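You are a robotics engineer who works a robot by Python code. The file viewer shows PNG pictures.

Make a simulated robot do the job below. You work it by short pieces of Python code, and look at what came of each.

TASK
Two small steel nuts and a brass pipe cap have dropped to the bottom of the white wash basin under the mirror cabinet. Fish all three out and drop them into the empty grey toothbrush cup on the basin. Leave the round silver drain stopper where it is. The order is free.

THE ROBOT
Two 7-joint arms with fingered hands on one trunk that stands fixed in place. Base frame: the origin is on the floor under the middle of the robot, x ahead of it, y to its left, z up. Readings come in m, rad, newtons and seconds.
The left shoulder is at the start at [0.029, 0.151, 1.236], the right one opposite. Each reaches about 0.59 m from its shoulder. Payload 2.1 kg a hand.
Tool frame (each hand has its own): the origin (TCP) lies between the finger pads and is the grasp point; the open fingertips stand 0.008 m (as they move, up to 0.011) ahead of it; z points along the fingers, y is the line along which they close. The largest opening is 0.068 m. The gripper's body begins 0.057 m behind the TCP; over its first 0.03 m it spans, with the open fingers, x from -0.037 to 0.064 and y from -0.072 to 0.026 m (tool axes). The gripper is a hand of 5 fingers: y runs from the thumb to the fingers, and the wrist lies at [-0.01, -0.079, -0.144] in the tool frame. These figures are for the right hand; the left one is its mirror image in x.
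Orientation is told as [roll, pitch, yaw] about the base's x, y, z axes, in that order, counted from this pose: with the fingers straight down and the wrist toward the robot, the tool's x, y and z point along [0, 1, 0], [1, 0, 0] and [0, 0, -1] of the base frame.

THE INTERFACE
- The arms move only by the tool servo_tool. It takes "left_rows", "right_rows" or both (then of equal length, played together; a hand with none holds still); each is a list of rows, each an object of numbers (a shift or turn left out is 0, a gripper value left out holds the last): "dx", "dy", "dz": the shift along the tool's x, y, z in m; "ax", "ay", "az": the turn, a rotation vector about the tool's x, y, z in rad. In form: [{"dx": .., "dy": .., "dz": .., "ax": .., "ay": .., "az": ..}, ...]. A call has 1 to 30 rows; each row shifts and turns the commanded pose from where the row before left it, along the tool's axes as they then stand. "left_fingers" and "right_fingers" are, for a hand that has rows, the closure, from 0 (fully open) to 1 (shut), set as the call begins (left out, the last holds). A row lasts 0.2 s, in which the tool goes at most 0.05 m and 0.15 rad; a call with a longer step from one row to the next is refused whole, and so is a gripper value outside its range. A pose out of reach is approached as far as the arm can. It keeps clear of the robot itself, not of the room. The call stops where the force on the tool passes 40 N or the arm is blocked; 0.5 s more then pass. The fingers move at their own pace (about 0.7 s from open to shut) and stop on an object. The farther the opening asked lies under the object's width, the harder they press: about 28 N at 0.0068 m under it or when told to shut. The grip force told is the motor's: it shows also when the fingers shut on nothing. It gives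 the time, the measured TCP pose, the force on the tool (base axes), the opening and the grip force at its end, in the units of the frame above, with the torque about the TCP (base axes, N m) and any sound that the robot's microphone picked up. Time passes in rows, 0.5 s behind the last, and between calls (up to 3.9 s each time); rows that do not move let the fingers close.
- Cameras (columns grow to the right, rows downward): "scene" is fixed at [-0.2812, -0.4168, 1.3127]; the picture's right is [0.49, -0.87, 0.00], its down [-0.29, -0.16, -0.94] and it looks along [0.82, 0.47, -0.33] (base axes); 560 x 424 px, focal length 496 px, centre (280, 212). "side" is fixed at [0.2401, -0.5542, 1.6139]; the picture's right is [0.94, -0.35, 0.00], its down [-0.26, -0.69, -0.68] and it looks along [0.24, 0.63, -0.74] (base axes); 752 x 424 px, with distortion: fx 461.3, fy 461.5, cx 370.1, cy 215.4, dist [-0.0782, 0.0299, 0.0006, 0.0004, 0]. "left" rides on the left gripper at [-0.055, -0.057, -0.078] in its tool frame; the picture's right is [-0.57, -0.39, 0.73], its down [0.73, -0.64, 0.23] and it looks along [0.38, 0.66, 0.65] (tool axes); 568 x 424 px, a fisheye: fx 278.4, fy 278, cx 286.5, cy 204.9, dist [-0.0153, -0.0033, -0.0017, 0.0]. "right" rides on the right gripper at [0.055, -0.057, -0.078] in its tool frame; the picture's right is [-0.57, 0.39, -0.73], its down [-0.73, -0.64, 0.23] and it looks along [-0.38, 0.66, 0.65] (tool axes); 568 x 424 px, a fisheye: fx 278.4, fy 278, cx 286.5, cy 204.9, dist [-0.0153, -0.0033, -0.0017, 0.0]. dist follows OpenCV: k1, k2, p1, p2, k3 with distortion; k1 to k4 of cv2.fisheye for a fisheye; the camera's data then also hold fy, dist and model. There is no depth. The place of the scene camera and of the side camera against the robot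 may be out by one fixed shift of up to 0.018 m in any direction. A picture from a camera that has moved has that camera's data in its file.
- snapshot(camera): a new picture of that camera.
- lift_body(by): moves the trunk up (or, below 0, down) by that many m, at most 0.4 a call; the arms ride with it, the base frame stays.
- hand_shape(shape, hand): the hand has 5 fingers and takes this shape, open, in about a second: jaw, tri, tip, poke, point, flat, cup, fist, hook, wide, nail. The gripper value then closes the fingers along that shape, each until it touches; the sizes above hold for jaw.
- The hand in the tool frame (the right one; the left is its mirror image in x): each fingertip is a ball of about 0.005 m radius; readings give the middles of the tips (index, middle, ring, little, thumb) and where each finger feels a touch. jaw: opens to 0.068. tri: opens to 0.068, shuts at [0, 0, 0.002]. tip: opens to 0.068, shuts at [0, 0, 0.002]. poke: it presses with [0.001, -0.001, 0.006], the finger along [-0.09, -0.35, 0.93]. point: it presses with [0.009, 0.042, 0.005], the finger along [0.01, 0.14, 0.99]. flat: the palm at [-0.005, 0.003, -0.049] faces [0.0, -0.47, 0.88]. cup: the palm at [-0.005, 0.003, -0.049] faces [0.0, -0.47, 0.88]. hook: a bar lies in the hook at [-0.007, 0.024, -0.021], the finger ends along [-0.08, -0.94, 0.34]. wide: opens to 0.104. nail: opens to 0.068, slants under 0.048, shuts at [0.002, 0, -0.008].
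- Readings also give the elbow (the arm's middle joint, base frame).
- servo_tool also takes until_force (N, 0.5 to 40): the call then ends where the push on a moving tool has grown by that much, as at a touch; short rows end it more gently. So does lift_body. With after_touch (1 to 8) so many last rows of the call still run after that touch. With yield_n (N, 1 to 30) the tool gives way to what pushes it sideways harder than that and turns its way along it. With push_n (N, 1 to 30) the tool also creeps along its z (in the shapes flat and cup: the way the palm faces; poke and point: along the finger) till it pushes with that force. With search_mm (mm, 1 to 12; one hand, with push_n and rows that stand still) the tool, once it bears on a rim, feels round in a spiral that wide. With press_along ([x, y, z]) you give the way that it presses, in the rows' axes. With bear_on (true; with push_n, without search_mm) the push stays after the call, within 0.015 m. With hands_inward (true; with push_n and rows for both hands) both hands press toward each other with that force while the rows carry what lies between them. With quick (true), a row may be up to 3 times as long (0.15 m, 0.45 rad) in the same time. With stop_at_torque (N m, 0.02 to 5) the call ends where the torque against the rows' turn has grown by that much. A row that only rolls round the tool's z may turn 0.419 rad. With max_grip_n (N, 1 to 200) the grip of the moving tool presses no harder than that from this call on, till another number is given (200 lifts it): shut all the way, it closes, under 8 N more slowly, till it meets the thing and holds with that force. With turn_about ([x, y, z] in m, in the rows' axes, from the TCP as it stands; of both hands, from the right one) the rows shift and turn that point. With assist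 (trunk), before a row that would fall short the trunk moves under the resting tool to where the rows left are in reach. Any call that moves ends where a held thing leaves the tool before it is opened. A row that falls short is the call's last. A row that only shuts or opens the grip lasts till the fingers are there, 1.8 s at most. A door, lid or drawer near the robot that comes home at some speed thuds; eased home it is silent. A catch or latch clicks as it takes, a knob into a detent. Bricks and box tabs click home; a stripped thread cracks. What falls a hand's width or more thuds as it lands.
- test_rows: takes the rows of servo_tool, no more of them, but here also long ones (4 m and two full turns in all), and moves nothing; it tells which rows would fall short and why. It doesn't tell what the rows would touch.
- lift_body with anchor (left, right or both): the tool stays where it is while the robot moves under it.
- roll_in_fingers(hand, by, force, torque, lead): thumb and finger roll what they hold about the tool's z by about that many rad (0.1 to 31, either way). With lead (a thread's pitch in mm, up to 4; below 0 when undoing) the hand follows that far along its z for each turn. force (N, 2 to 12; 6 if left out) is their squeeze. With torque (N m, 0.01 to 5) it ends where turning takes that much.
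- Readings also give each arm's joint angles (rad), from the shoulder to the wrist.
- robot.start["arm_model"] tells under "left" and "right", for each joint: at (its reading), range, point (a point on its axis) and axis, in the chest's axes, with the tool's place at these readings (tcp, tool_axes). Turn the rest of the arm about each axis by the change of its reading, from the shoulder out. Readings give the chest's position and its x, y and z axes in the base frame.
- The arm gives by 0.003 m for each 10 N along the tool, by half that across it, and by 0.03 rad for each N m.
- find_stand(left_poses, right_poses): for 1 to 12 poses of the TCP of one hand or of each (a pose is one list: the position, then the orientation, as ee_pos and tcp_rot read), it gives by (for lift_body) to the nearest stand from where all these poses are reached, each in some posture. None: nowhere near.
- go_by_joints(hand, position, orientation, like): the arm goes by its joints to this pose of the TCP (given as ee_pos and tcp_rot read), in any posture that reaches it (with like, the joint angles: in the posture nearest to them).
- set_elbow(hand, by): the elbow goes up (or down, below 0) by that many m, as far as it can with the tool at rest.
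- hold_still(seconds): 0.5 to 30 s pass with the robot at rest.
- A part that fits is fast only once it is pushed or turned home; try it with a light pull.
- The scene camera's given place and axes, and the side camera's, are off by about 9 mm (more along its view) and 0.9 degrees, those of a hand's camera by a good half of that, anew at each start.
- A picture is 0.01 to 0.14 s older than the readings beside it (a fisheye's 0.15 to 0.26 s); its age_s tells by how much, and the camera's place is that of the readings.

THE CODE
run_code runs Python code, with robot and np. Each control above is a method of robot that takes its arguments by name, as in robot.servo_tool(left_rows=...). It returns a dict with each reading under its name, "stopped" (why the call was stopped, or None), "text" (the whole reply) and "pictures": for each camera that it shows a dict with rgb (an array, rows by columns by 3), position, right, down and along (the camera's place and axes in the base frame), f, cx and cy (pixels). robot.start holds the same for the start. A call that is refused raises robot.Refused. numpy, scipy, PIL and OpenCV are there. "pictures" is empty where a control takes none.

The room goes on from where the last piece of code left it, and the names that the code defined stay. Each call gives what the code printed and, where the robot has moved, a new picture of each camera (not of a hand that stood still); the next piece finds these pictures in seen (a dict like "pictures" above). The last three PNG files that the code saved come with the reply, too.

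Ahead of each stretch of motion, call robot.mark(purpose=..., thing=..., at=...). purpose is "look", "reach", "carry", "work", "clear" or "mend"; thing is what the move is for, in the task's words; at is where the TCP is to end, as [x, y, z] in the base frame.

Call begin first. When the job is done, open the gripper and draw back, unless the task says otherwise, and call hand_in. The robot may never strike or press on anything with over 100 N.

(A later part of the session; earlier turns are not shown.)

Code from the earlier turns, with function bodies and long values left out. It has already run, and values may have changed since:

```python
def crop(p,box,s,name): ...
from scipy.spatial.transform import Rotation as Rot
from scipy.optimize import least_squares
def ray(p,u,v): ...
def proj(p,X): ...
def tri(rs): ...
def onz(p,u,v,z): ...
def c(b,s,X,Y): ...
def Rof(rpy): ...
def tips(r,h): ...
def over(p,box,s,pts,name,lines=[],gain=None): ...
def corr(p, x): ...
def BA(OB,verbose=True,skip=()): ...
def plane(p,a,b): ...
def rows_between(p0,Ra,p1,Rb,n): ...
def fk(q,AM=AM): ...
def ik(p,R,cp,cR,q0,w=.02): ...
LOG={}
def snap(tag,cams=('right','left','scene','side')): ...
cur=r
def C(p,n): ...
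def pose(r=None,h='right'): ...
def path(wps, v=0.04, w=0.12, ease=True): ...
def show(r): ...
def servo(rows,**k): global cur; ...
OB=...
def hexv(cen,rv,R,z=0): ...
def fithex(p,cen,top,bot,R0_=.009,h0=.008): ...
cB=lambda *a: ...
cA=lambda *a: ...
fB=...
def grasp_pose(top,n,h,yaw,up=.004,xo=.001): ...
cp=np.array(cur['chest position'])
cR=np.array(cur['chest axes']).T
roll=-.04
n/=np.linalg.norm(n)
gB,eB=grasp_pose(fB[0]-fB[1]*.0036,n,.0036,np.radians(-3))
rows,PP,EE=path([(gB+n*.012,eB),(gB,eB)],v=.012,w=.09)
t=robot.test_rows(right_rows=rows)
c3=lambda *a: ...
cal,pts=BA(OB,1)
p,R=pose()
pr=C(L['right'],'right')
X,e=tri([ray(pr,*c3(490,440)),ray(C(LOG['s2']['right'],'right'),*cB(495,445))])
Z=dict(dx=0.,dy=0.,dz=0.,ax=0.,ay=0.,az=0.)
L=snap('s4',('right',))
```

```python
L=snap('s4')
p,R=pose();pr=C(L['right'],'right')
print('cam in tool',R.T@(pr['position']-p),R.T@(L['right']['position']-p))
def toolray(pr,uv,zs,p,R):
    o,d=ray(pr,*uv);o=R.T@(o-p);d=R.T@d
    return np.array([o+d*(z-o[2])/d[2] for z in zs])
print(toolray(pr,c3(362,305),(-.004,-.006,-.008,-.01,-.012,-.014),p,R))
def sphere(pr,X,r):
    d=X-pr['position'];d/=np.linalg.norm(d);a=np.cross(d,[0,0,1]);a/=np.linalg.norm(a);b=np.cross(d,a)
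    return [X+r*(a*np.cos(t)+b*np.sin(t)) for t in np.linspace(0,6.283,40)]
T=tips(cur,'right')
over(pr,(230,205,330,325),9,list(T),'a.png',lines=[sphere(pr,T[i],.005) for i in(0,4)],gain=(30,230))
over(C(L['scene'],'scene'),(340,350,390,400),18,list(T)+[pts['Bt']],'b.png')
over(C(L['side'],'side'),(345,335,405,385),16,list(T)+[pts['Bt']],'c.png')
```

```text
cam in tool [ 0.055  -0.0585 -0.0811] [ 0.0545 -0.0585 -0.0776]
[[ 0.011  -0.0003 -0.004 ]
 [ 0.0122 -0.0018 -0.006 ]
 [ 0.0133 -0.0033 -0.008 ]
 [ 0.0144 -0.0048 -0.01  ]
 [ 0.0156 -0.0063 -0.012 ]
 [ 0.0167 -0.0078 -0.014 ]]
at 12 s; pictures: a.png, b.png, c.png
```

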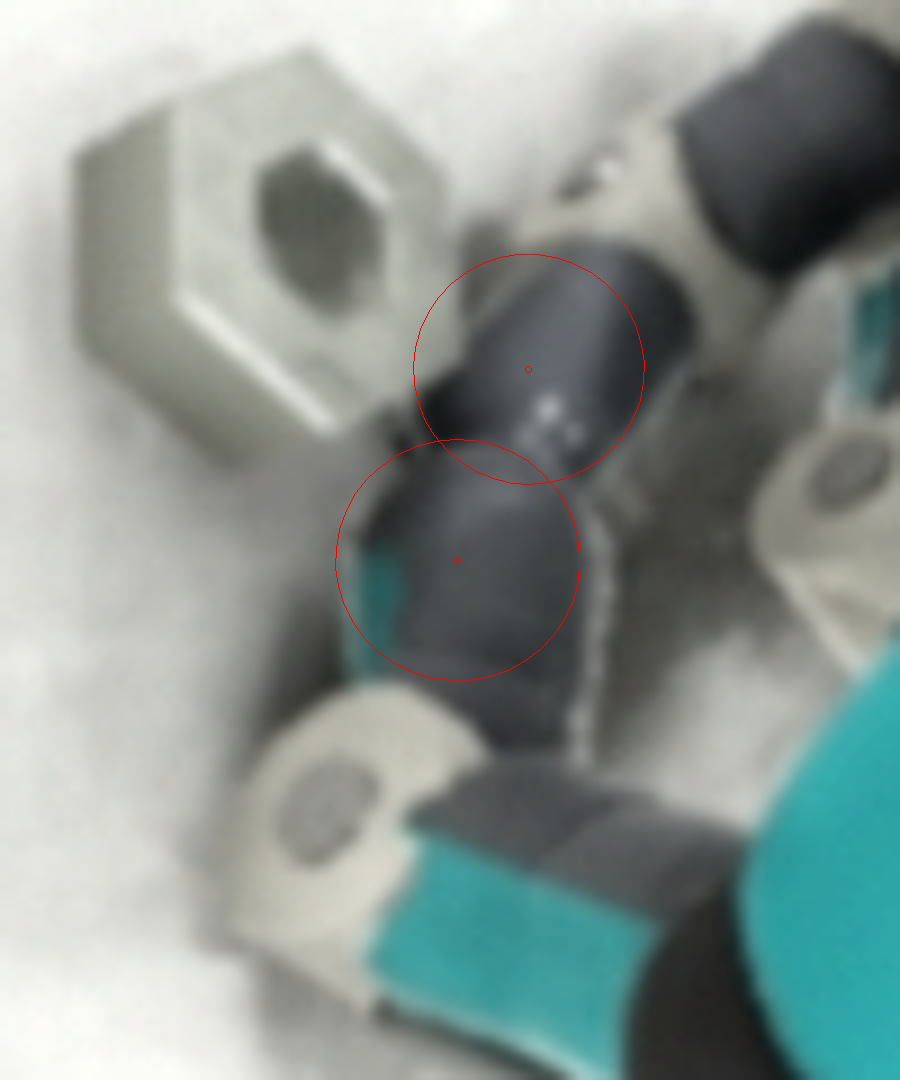

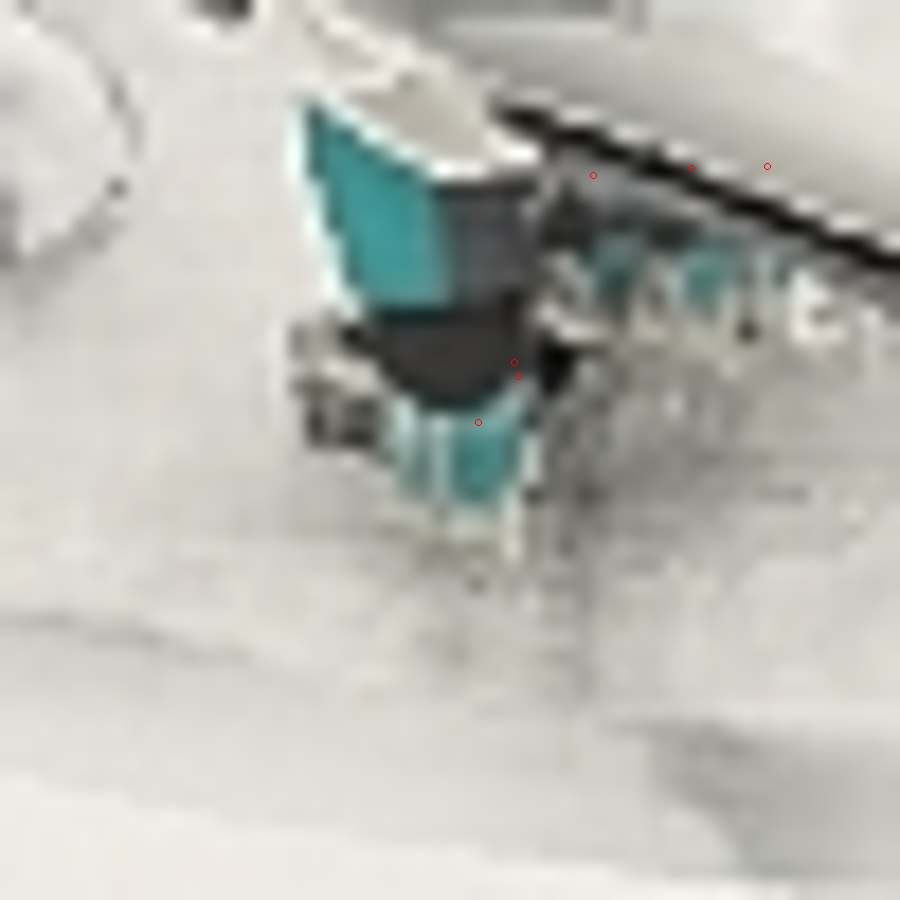

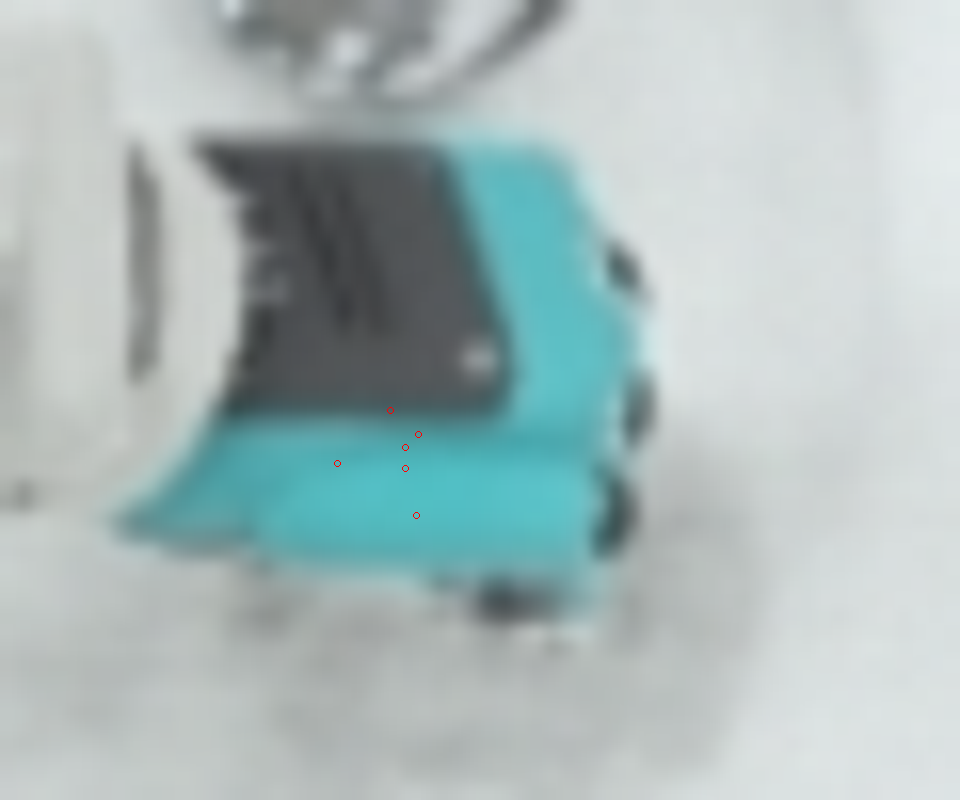

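```python
def fitfree(pr,cen,top,bot,AF,hr=.5):
    best=None
    for yaw in np.arange(0,6.28,.5):
      for sg in(1,-1):
        def f(x):
            V=hexv(x[4:7],x[:3],AF/1.732)[::sg];Vb=hexv(x[4:7],x[:3],AF/1.732,-x[3])[::sg]
            r=[(proj(pr,V[i])-uv) for i,uv in top.items()]+[(proj(pr,Vb[i])-uv) for i,uv in bot.items()]
            return np.r_[np.ravel(r)/.5,(x[3]-AF*hr)/.0007]
        so=least_squares(f,np.r_[0,0,yaw,.007,cen],x_scale=[1,1,1,.01,.01,.01,.01])
        if abs(so.x[0])+abs(so.x[1])<1.0 and(best is None or so.cost<best.cost):best=so
    x=best.x;n=Rot.from_rotvec([x[0],x[1],0]).apply([0,0,1])
    print('AF',AF,'cost',round(best.cost,1),'normal',n,'flat',round((np.degrees(x[2])+60)%60-30,1),'h',round(x[3],4),'top',x[4:7])
    return x[4:7],n,x
def mk(b,s,l):return {i:np.array(c(b,s,*uv)) for i,uv in l.items()}
H={'s2':(mk((185,242),16,{0:(472,188),1:(688,322),2:(712,570),3:(520,712),4:(303,585),5:(272,328)}),mk((185,242),16,{5:(207,352),4:(228,600)})),
's3':(mk((245,225),14,{0:(545,172),1:(742,358),2:(765,640),3:(578,765),4:(355,580),5:(350,268)}),mk((245,225),14,{5:(198,340),4:(205,620),3:(425,800)})),
's4':(mk((230,205),9,{0:(308,45),1:(443,178),2:(465,350),3:(330,438),4:(175,297),5:(172,103)}),mk((230,205),9,{5:(72,160),4:(78,350),3:(232,468)}))}
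for k in H:
    print(k)
    for AF in (.013,.014,.0146):
        f=fitfree(C(LOG[k]['right'],'right'),pts['Bt'],*H[k],AF)
        if k=='s4':print('     tool',R.T@(f[0]-p))
```

```text
s2
AF 0.013 cost 1.3 normal [-0.0279  0.1769  0.9838] flat -1.8 h 0.0063 top [ 0.367  -0.2048  0.795 ]
AF 0.014 cost 1.3 normal [-0.0285  0.1775  0.9837] flat -1.8 h 0.0068 top [ 0.3698 -0.2094  0.7865]
AF 0.0146 cost 1.3 normal [-0.0288  0.1778  0.9836] flat -1.8 h 0.0071 top [ 0.3715 -0.2121  0.7814]
s3
AF 0.013 cost 2.2 normal [0.0377 0.1679 0.9851] flat -1.4 h 0.0059 top [ 0.3641 -0.2064  0.7933]
AF 0.014 cost 2.2 normal [0.0374 0.1682 0.985 ] flat -1.4 h 0.0064 top [ 0.3679 -0.2105  0.7884]
AF 0.0146 cost 2.2 normal [0.0372 0.1683 0.985 ] flat -1.4 h 0.0067 top [ 0.3702 -0.2129  0.7855]
s4
AF 0.013 cost 5.7 normal [0.0569 0.1677 0.9842] flat 0.5 h 0.0062 top [ 0.3642 -0.1943  0.7904]
     tool [ 0.0191 -0.0067 -0.0148]
AF 0.014 cost 5.8 normal [0.0567 0.1678 0.9842] flat 0.5 h 0.0067 top [ 0.3681 -0.1975  0.7855]
     tool [ 0.0163 -0.0028 -0.0097]
AF 0.0146 cost 5.8 normal [0.0566 0.1679 0.9842] flat 0.5 h 0.007 top [ 0.3705 -0.1994  0.7826]
     tool [ 0.0147 -0.0004 -0.0066]
at 12 s; pictures: none, as the robot has not moved
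```

```python
fB=fitfree(C(LOG['s4']['right'],'right'),pts['Bt'],*H['s4'],.0146)
mid=fB[0]-fB[1]*.0035
for roll in (-.13,-.1,-.07,-.04):
    n=np.array([.055,-np.sin(roll),np.cos(roll)]);n/=np.linalg.norm(n)
    g,e=grasp_pose(mid,n,.0035,np.radians(-1),up=.002,xo=0.)
    p,R=pose();e0=np.array(cur['right_tcp_rot'])
    rows,PP,EE=path([(p+n*.005,e0+(e-e0)*.3),(g+n*.004,e),(g,e)],v=.008,w=.06)
    t=robot.test_rows(right_rows=rows+[dict(Z,dz=.005)]);q=ik(g-n*.003,Rof(e),cp,cR,cur['right_joint angles'],w=0)
    print(roll,len(rows),t['text'].split('\n')[0],q[0],g,e)
```

```text
AF 0.0146 cost 5.8 normal [0.0566 0.1679 0.9842] flat 0.5 h 0.007 top [ 0.3705 -0.1994  0.7826]
-0.13 5 every row is in reach [ 0.9204  0.8597 -1.4777  1.5562 -2.7362  0.8802 -1.9989] [ 0.3702 -0.2002  0.7776] [-0.1311  0.0522 -0.0243]
-0.1 5 every row is in reach [ 0.8963  0.8694 -1.4414  1.5532 -2.7177  0.8519 -2.0204] [ 0.3702 -0.2001  0.7776] [-0.1011  0.0529 -0.0228]
-0.07 5 every row is in reach [ 0.8943  0.88   -1.4379  1.5491 -2.6952  0.8171 -2.0246] [ 0.3702 -0.2001  0.7776] [-0.071   0.0536 -0.0213]
-0.04 5 every row is in reach [ 0.895   0.8904 -1.439   1.544  -2.6712  0.781  -2.0279] [ 0.3702 -0.2     0.7776] [-0.041   0.0542 -0.0197]
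at 12 s; pictures: scene, right, side
```

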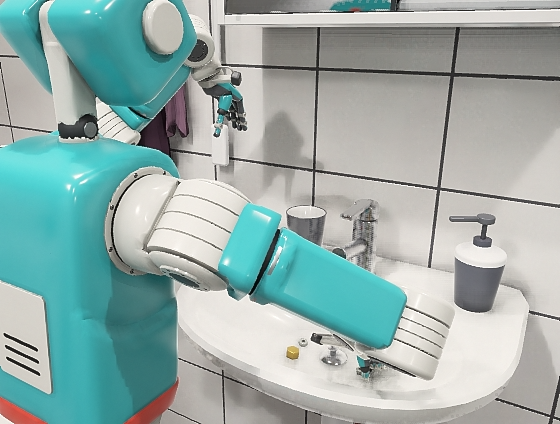

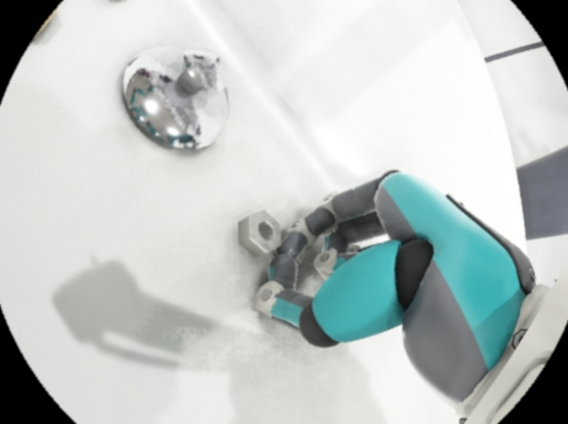

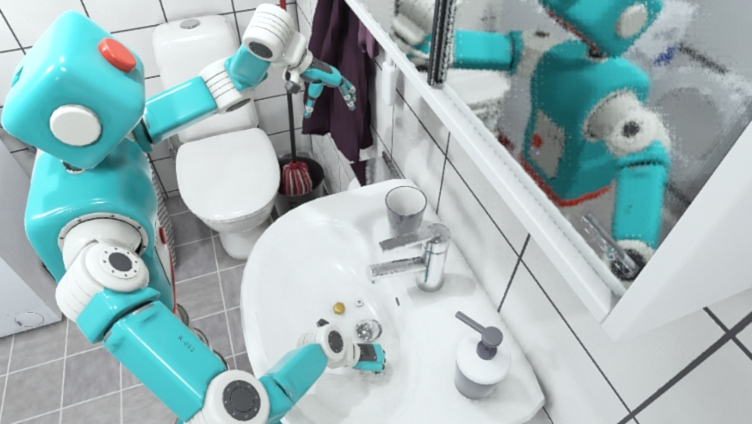

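```python
n=fB[1].copy();n[0]=.055;n/=np.linalg.norm(n)
g,e=grasp_pose(mid,n,.0035,np.radians(-1),up=.002,xo=0.)
p,R=pose();e0=np.array(cur['right_tcp_rot'])
rows,PP,EE=path([(p+n*.006,e0+(e-e0)*.5),(g+n*.004,e),(g,e)],v=.006,w=.045)
t=robot.test_rows(right_rows=rows+[dict(Z,dz=.005)]);print(len(rows),t['text'],PP)
if 'every row' in t['text']:
    robot.mark(purpose="mend",thing="steel nut that slid out of the pinch",at=[float(x) for x in g])
    servo(rows,right_fingers=1-.026/.068)
    L=snap('s5',('right',));pr=C(L['right'],'right');T=tips(cur,'right')
    V=hexv(fB[0],fB[2][:3],.0146/1.732)
    over(pr,(235,205,335,325),9,list(T),'a.png',lines=[np.vstack([V,V[:1]])],gain=(30,240))
```

```text
7 every row is in reach
right fingertips at the last pose, as now bent (base frame): [[0.372, -0.197, 0.779], [0.368, -0.202, 0.805], [0.366, -0.211, 0.812], [0.366, -0.218, 0.817], [0.365, -0.199, 0.78]] [[ 0.3703 -0.2143  0.7765]
 [ 0.3704 -0.2142  0.7785]
 [ 0.3706 -0.2137  0.7819]
 [ 0.3706 -0.2113  0.7824]
 [ 0.3706 -0.2059  0.7822]
 [ 0.3705 -0.2006  0.7819]
 [ 0.3703 -0.1998  0.7792]
 [ 0.3702 -0.2002  0.7776]]
stopped None
time_s 13.9
right_ee_pos [0.3708, -0.2004, 0.7778]
right_tcp_rot [-0.169, 0.056, -0.026]
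right_ft_force [-0.1, 0.0, 0.2]
right_ft_torque [0.02, -0.02, 0.01]
right_opening 0.0239
right_finger_force 0.0
right_fingertips [[0.0007, 0.0184, -0.0075], [-0.0052, -0.004, -0.0313], [-0.0152, -0.0045, -0.0354], [-0.0238, -0.0058, -0.0409], [-0.0004, -0.0176, -0.0075]]
right_joint angles [0.92, 0.853, -1.473, 1.583, -2.761, 0.942, -1.998]
right_elbow [0.1629, -0.2991, 1.0182]
chest position [0.0193, 0.0002, 1.1296]
>> right joints allow a turn about the tool's z of: [1.745, -0.524]
at 14 s; pictures: scene, right, side, a.png
```

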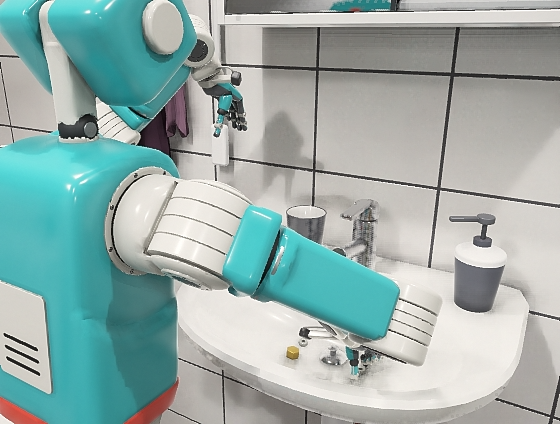

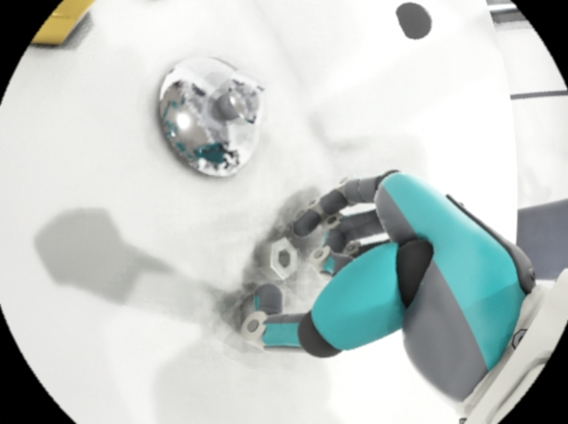

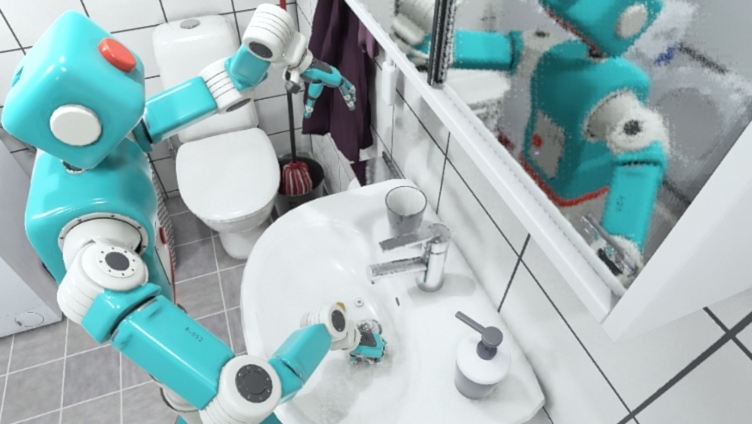

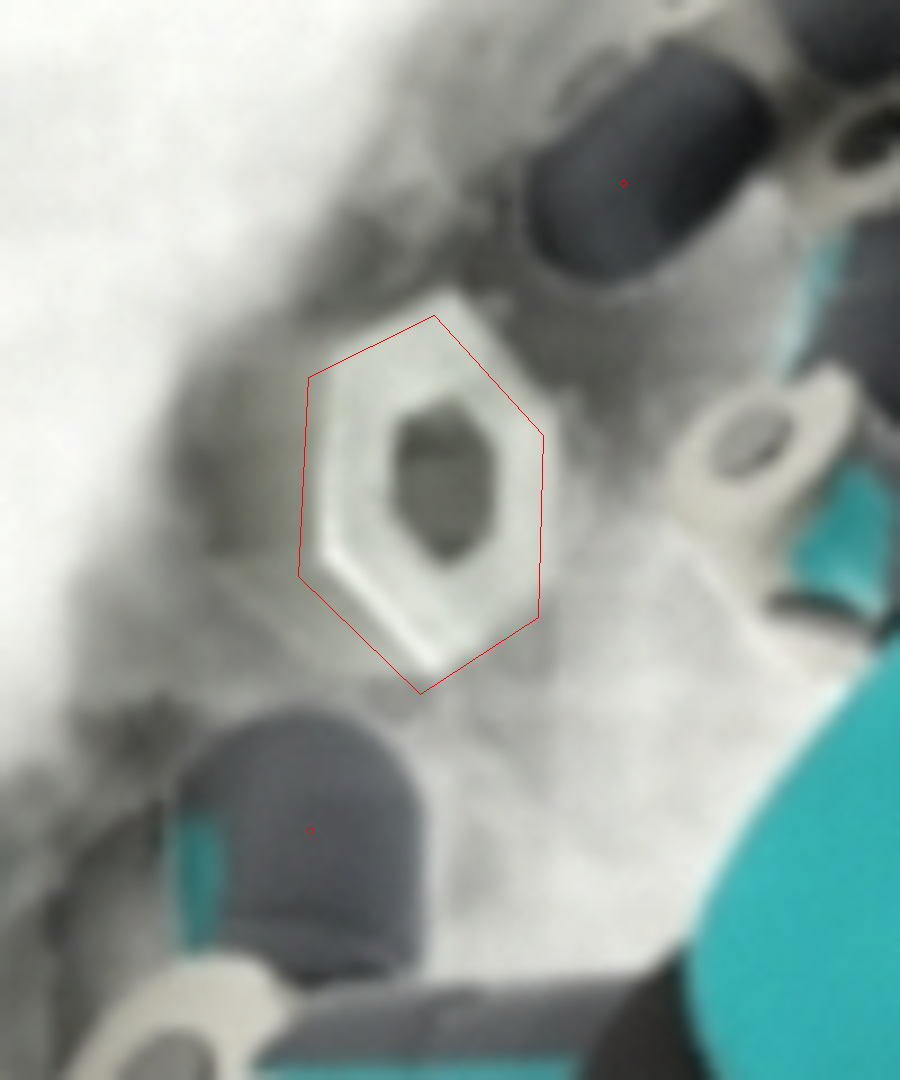

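```python
p,R=pose()
f=fitfree(pr,fB[0],mk((235,205),9,{0:(449,287),1:(558,410),2:(553,595),3:(436,674),4:(318,558),5:(328,352)}),{},.0146);print('tool',R.T@(f[0]-p))
print(toolray(pr,c((235,205),9,445,480),(-.004,-.006,-.008),p,R))
servo([Z]*3,push_n=3)
L=snap('s6',('right',));pr=C(L['right'],'right');T=tips(cur,'right')
over(pr,(235,205,335,325),9,list(T),'a.png',gain=(30,240))
```

```text
AF 0.0146 cost 0.3 normal [0.0601 0.1317 0.9895] flat 1.6 h 0.0073 top [ 0.3707 -0.1979  0.7843]
tool [ 0.0014 -0.0005 -0.0068]
[[-0.0007  0.0016 -0.004 ]
 [ 0.0008  0.0001 -0.006 ]
 [ 0.0022 -0.0014 -0.008 ]]
stopped None
time_s 14.8
right_ee_pos [0.3709, -0.2, 0.7765]
right_tcp_rot [-0.168, 0.052, -0.027]
right_ft_force [-0.3, 0.0, 3.8]
right_ft_torque [0.0, -0.04, 0.0]
right_opening 0.0242
right_finger_force 0.0
right_fingertips [[-0.0001, 0.0181, -0.0083], [-0.0052, -0.004, -0.0313], [-0.0152, -0.0045, -0.0354], [-0.0238, -0.0058, -0.0409], [-0.0004, -0.0176, -0.0075]]
right_joint angles [0.915, 0.85, -1.475, 1.574, -2.768, 0.934, -1.995]
right_elbow [0.1612, -0.3001, 1.0213]
chest position [0.0191, 0.0004, 1.1297]
>> right_mean force: [0.06, 0.19, 0.81]
>> right_touch: [[0.0026, 0.0165, -0.003], -, -, -, [0.003, -0.0164, -0.0034]]
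>> right joints allow a turn about the tool's z of: [1.745, -0.524]
at 15 s; pictures: scene, side, a.png
```

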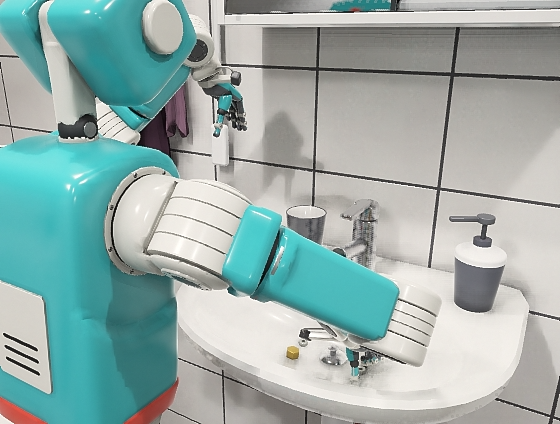

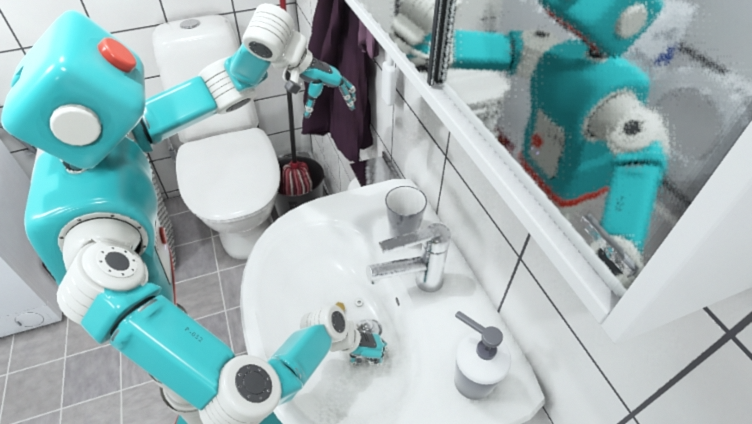

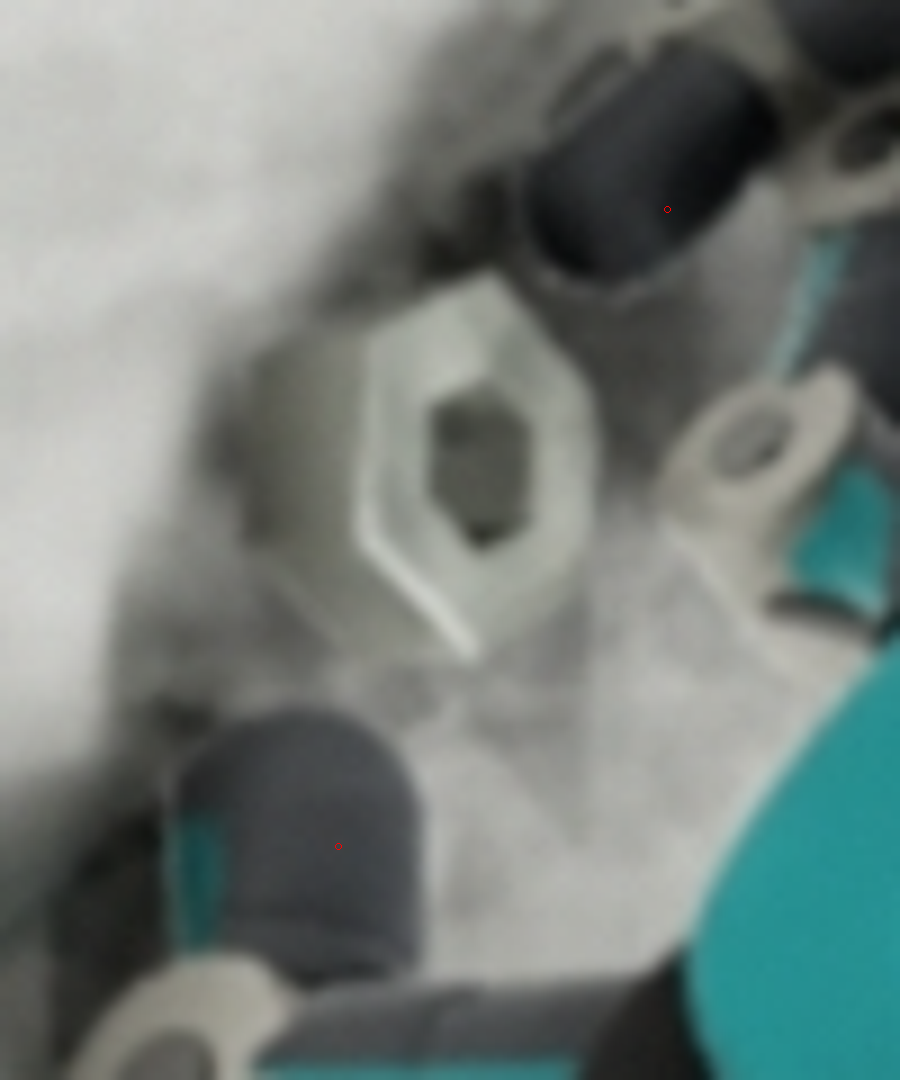

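```python
servo([dict(Z,dx=.0014,dy=-.0004),Z],push_n=2)
L=snap('s7',('right',));pr=C(L['right'],'right')
over(pr,(235,205,335,325),9,[],'b.png',gain=(30,240))
servo([Z]*3,push_n=2,right_fingers=1.,max_grip_n=5)
L=snap('s8',('right',));pr=C(L['right'],'right')
over(pr,(235,205,335,325),9,[],'a.png',gain=(30,240))
```

```text
stopped None
time_s 15.5
right_ee_pos [0.3702, -0.1997, 0.7754]
right_tcp_rot [-0.168, 0.052, -0.027]
right_ft_force [-0.9, -0.3, 4.4]
right_ft_torque [0.01, -0.05, 0.01]
right_opening 0.0256
right_finger_force 0.2
right_fingertips [[-0.0001, 0.0181, -0.0083], [-0.0052, -0.004, -0.0313], [-0.0152, -0.0045, -0.0354], [-0.0238, -0.0058, -0.0409], [0.0006, -0.018, -0.0085]]
right_joint angles [0.915, 0.845, -1.475, 1.574, -2.77, 0.937, -1.993]
right_elbow [0.1601, -0.2968, 1.0198]
chest position [0.0191, 0.0002, 1.1297]
>> right_touch: [[0.0031, 0.0154, -0.003], -, -, -, [0.0023, -0.0173, -0.0026]]
>> right joints allow a turn about the tool's z of: [1.745, -0.524]
stopped None
time_s 16.7
right_ee_pos [0.3697, -0.1997, 0.775]
right_tcp_rot [-0.169, 0.054, -0.027]
right_ft_force [0.4, -0.9, 0.7]
right_ft_torque [-0.01, 0.01, -0.01]
right_opening 0.0136
right_finger_force 3.2
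right_fingertips [[0.0013, 0.0078, -0.0092], [-0.0055, -0.0027, -0.0331], [-0.0153, -0.0049, -0.0386], [-0.0242, -0.0063, -0.0421], [0.001, -0.011, -0.0092]]
right_joint angles [0.913, 0.846, -1.475, 1.574, -2.77, 0.939, -1.991]
right_elbow [0.1601, -0.2968, 1.0198]
chest position [0.0193, 0.0002, 1.1296]
>> right_mean force: [0.37, -0.08, 1.08]
>> right joints allow a turn about the tool's z of: [1.745, -0.524]
at 17 s; pictures: scene, right, side, b.png, a.png
```

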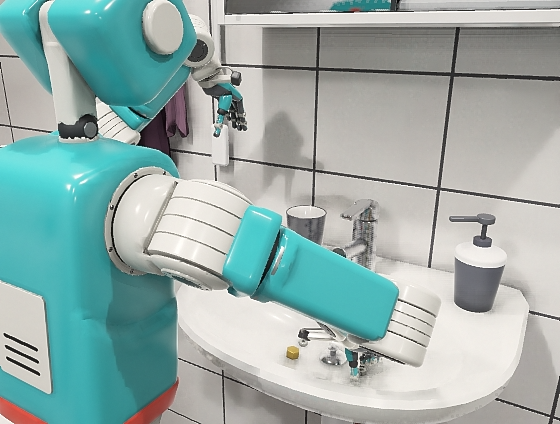

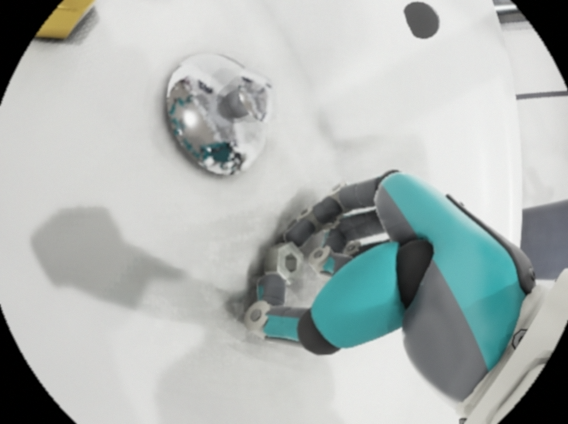

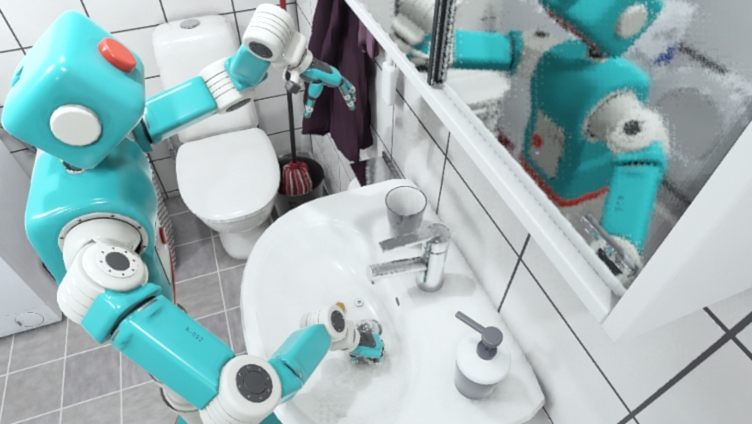

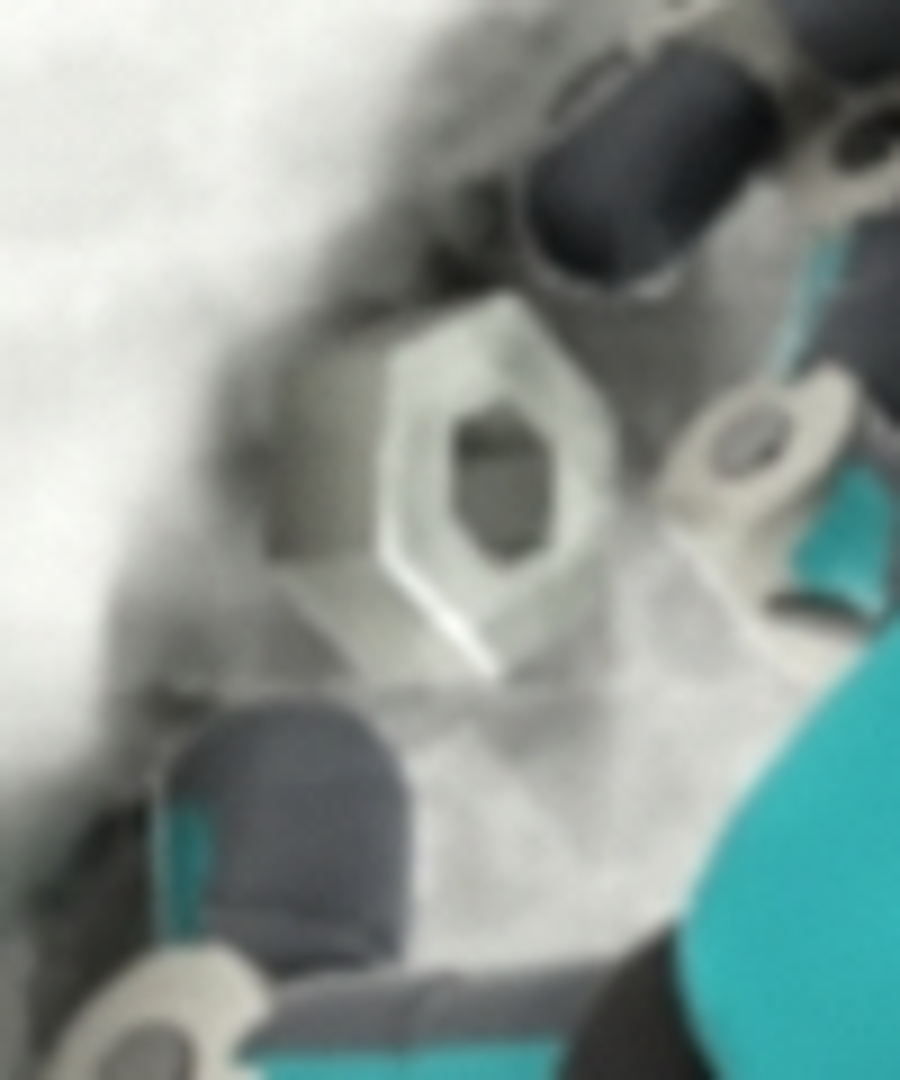

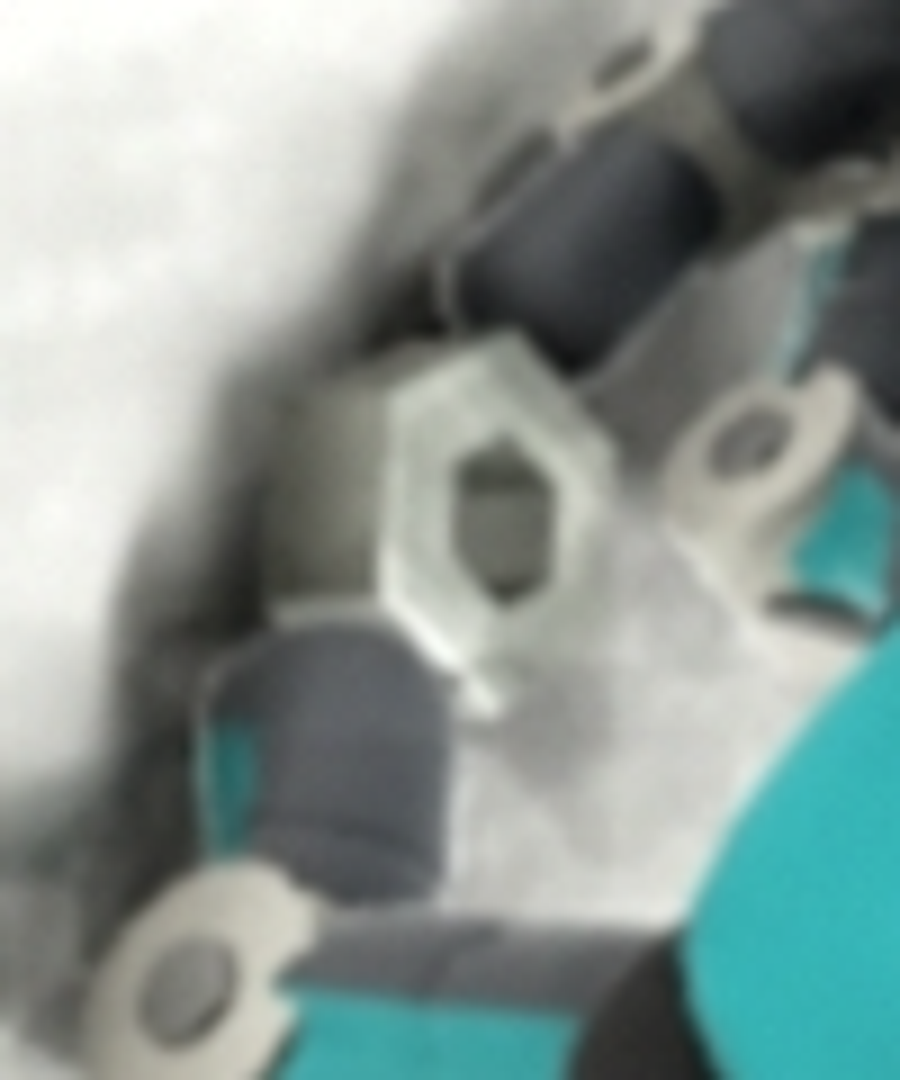

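```python
def boxpts(a,b,n=6):
    g=np.stack(np.meshgrid(*[np.linspace(a[i],b[i],n) for i in range(3)]),-1).reshape(-1,3);return g
HP=[(boxpts([-.008,-.044,-.06],[.01,.036,-.001],7),0.),(boxpts([-.038,-.02,-.085],[.016,.04,-.02],7),0.),
    (boxpts([-.038,-.072,-.087],[.02,.026,-.057],7),0.),(np.array([[.055,-.057,-.078]]),.025),
    (np.array([[-.01,-.079,-.144]]),.05),(np.linspace([-.01,0,-.075],[-.01,-.079,-.144],6),.035)]
def segd(X,a,b):
    a=np.array(a);b=np.array(b);t=np.clip((X-a)@(b-a)/((b-a)@(b-a)),0,1);return np.linalg.norm(X-a-t[:,None]*(b-a),axis=1)
CUP=np.array([.511,-.021,.9815])
def cupd(X):
    rr=np.linalg.norm(X[:,:2]-CUP[:2],axis=1);dz=np.maximum(X[:,2]-CUP[2],0);return np.hypot(rr-.038,dz)-.002
def clearance(PP,EE):
    out={}
    Pi=np.vstack([np.linspace(PP[i],PP[i+1],4) for i in range(len(PP)-1)]);Ei=np.vstack([np.linspace(EE[i],EE[i+1],4) for i in range(len(PP)-1)])
    for p_,e_ in zip(Pi,Ei):
        R_=Rof(e_)
        for X,r_ in HP:
            X=p_+X@R_.T
            for k,d in dict(spout=segd(X,[.408,-.139,.965],[.516,-.139,.955])-.017,lever=segd(X,[.424,-.1395,1.026],[.53,-.1395,1.015])-.015,tap=segd(X,[.516,-.139,.88],[.516,-.139,1.0])-.026,cup=cupd(X),wall=.6-X[:,0]).items():
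                m=d.min()-r_
                if k not in out or m<out[k][0]:out[k]=(round(m,3),np.round(p_,3))
    return out
ECUP=[0,-.2,.2];PCUP=[.514,-.0205,.999]
def lift_and_carry(via):
    global cur
    p,R=pose();e0=list(cur['right_tcp_rot'])
    keep=cur;cur=dict(cur,right_ee_pos=p-R[:,2]*.020)
    rows,PP,EE=path(via+[([.455,-.028,1.022],[0,-.17,.2]),(PCUP,ECUP)],v=.032,w=.1)
    cur=keep
    rows=[dict(Z,dz=-.005),dict(Z,dz=-.007),dict(Z,dz=-.008)]+rows
    print(len(rows),clearance(PP,EE));t=robot.test_rows(right_rows=rows);print(t['text'])
    return rows,'every row' in t['text']
rows,ok=lift_and_carry([([.352,-.18,.84],[-.08,.03,.05]),([.328,-.125,.92],[0,0,.15]),([.36,-.055,1.0],[0,-.08,.2])])
```

```text
19 {'spout': (np.float64(0.013), array([ 0.342, -0.164,  0.867])), 'lever': (np.float64(0.032), array([ 0.336, -0.092,  0.96 ])), 'tap': (np.float64(0.054), array([ 0.514, -0.02 ,  0.999])), 'cup': (np.float64(0.008), array([ 0.514, -0.02 ,  0.999])), 'wall': (np.float64(0.044), array([ 0.514, -0.02 ,  0.999]))}
every row is in reach
right fingertips at the last pose, as now bent (base frame): [[0.52, -0.017, 1.009], [0.505, -0.028, 1.03], [0.504, -0.038, 1.035], [0.504, -0.046, 1.039], [0.501, -0.022, 1.005]]
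at 17 s; pictures: scene, side
```

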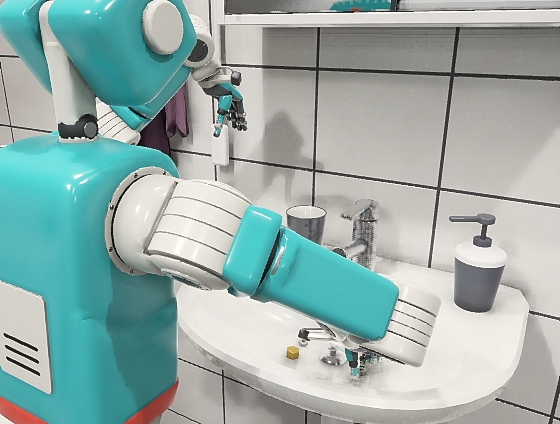

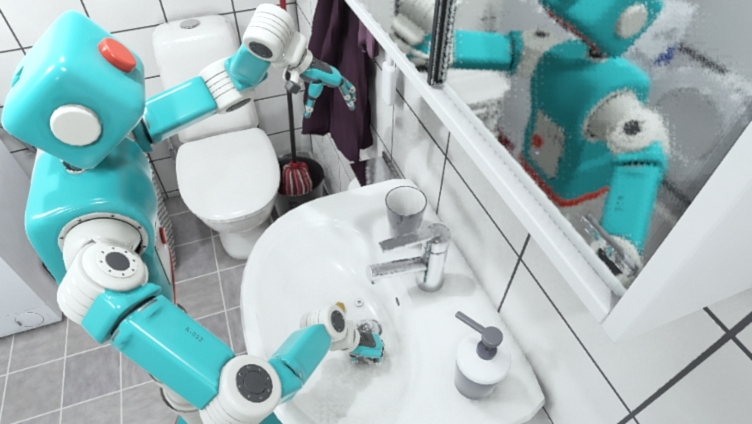

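```python
rows,ok=lift_and_carry([([.343,-.184,.84],[-.08,.03,.05]),([.32,-.125,.92],[0,0,.15]),([.358,-.055,1.0],[0,-.08,.2])])
if ok:
    robot.mark(purpose="carry",thing="steel nut to the grey toothbrush cup",at=PCUP)
    servo(rows)
    L=snap('c1');T=tips(cur,'right')
    ring=[CUP+[.038*np.cos(t),.038*np.sin(t),0] for t in np.linspace(0,6.283,40)]
    over(C(L['right'],'right'),(130,130,400,400),4,list(T),'a.png',lines=[ring])
    over(C(L['side'],'side'),(350,140,460,250),8,list(T),'b.png',lines=[ring])
```

```text
19 {'spout': (np.float64(0.021), array([ 0.326, -0.099,  0.951])), 'lever': (np.float64(0.038), array([ 0.34 , -0.074,  0.98 ])), 'tap': (np.float64(0.054), array([ 0.514, -0.02 ,  0.999])), 'cup': (np.float64(0.008), array([ 0.514, -0.02 ,  0.999])), 'wall': (np.float64(0.044), array([ 0.514, -0.02 ,  0.999]))}
every row is in reach
right fingertips at the last pose, as now bent (base frame): [[0.52, -0.017, 1.009], [0.505, -0.028, 1.03], [0.504, -0.038, 1.035], [0.504, -0.046, 1.039], [0.501, -0.021, 1.005]]
stopped stopped in row 4 (right hand): the held thing left the tool; the commanded pose is now the measured one
time_s 17.8
right_ee_pos [0.3703, -0.1972, 0.7833]
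right_tcp_rot [-0.169, 0.054, -0.027]
right_ft_force [-0.5, -0.5, -0.4]
right_ft_torque [-0.02, -0.02, -0.01]
right_opening 0.0
right_finger_force 3.5
right_fingertips [[0.0022, 0.0023, -0.0071], [-0.0056, -0.0029, -0.032], [-0.0162, -0.0041, -0.037], [-0.0237, -0.0064, -0.0407], [0.0019, -0.0044, -0.0082]]
right_joint angles [0.93, 0.859, -1.47, 1.616, -2.752, 0.972, -2.0]
right_elbow [0.1618, -0.3014, 1.0207]
chest position [0.0193, 0.0002, 1.1296]
>> right joints allow a turn about the tool's z of: [1.745, -0.524]
>> stopped in row 4 (right hand): the held thing left the tool; the commanded pose is now the measured one
at 18 s; pictures: scene, right, side, a.png, b.png
```

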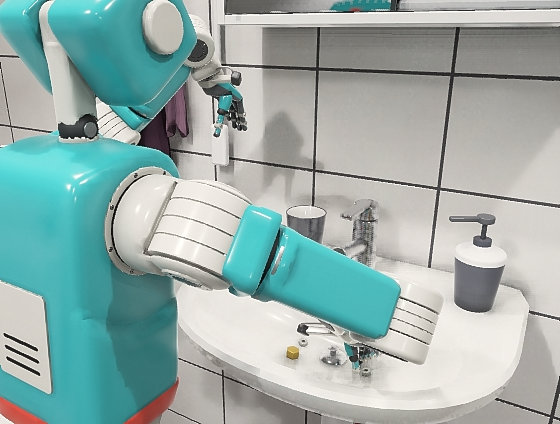

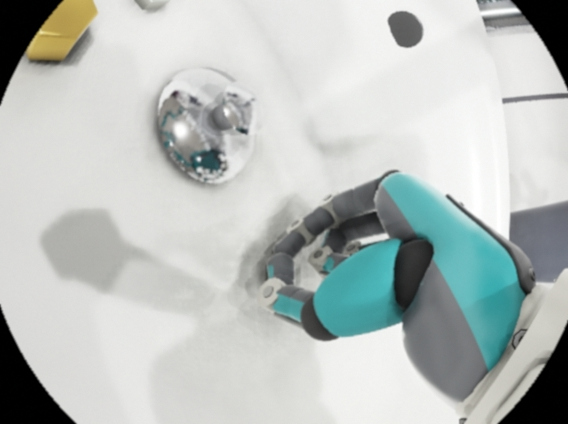

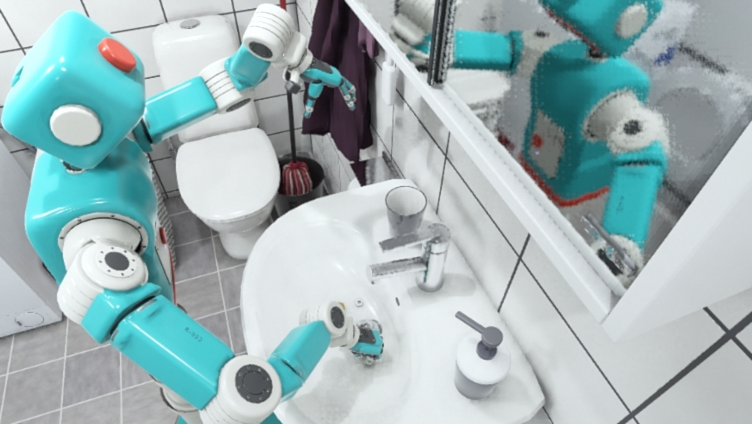

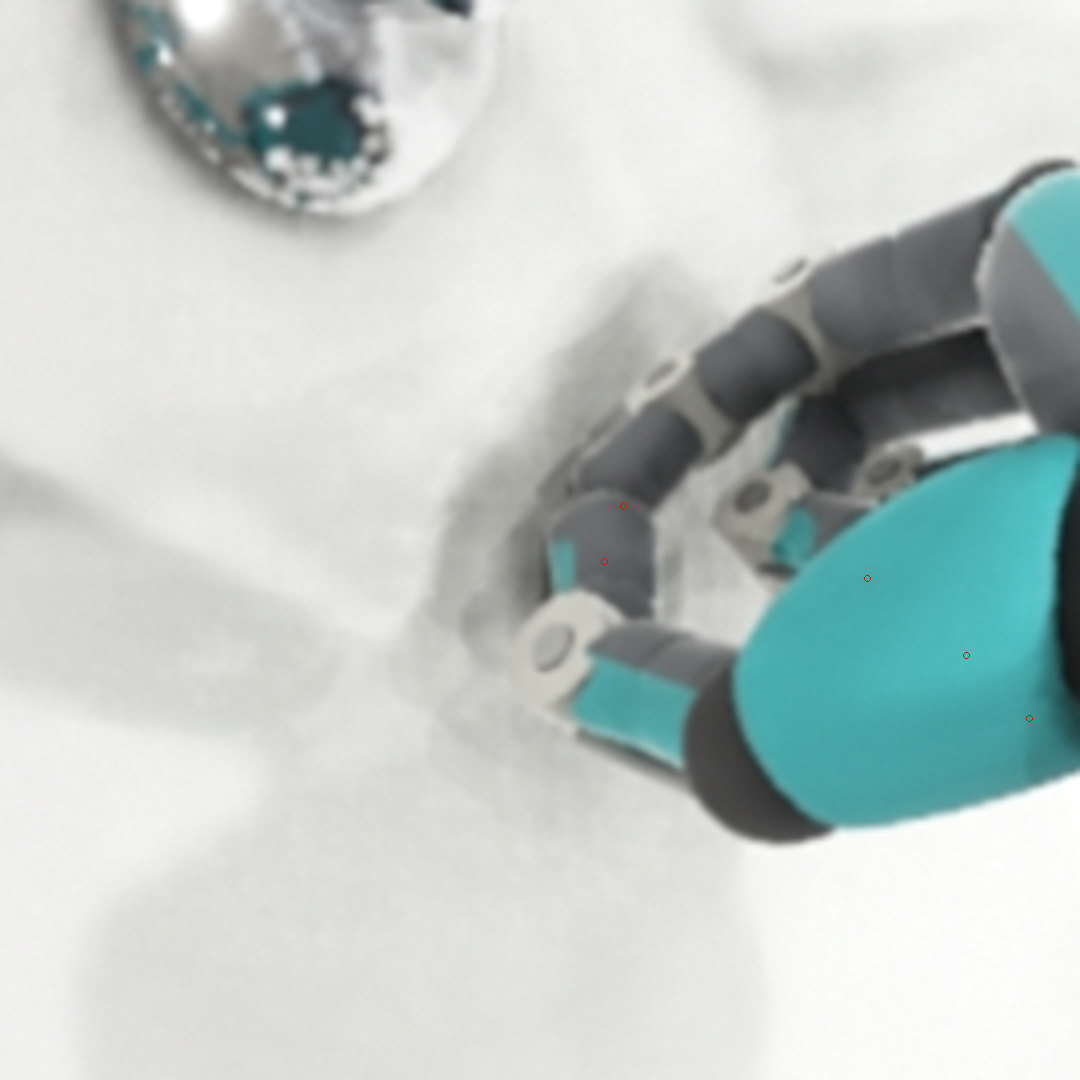

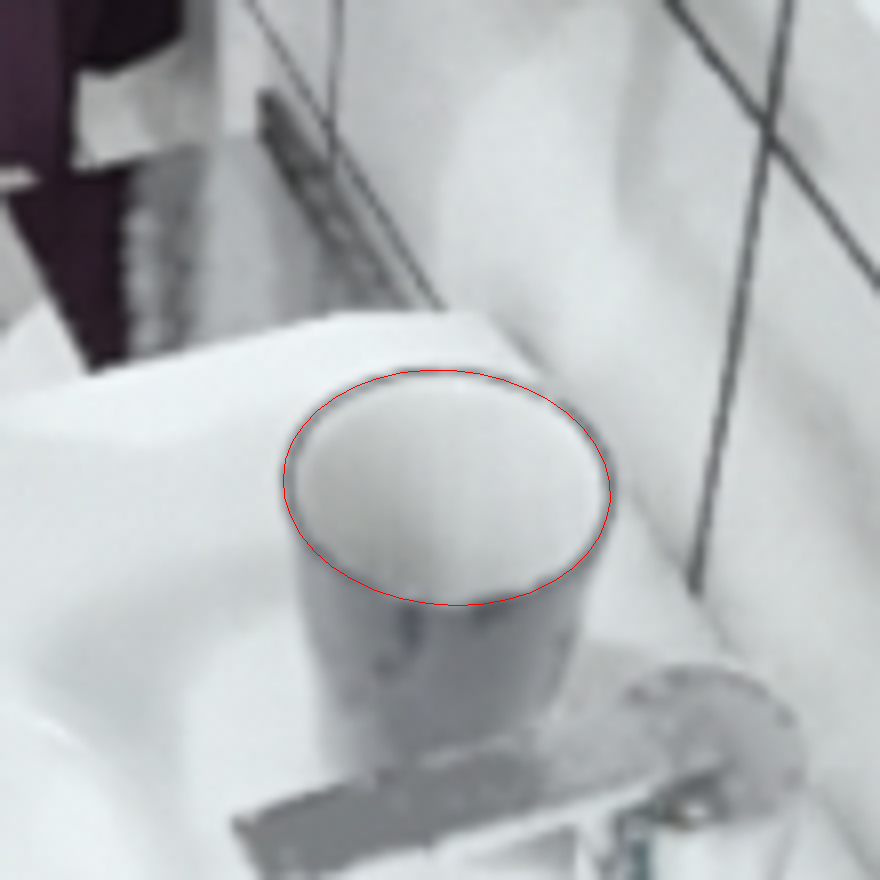

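```python
T=tips(cur,'right')
over(C(L['scene'],'scene'),(340,345,390,395),18,list(T)+[pts['Bt']],'a.png')
over(C(L['side'],'side'),(345,335,395,385),18,list(T)+[pts['Bt']],'b.png')
over(C(L['right'],'right'),(235,205,335,325),9,[],'c.png',gain=(30,240))
```

```text
at 18 s; pictures: a.png, b.png, c.png
```

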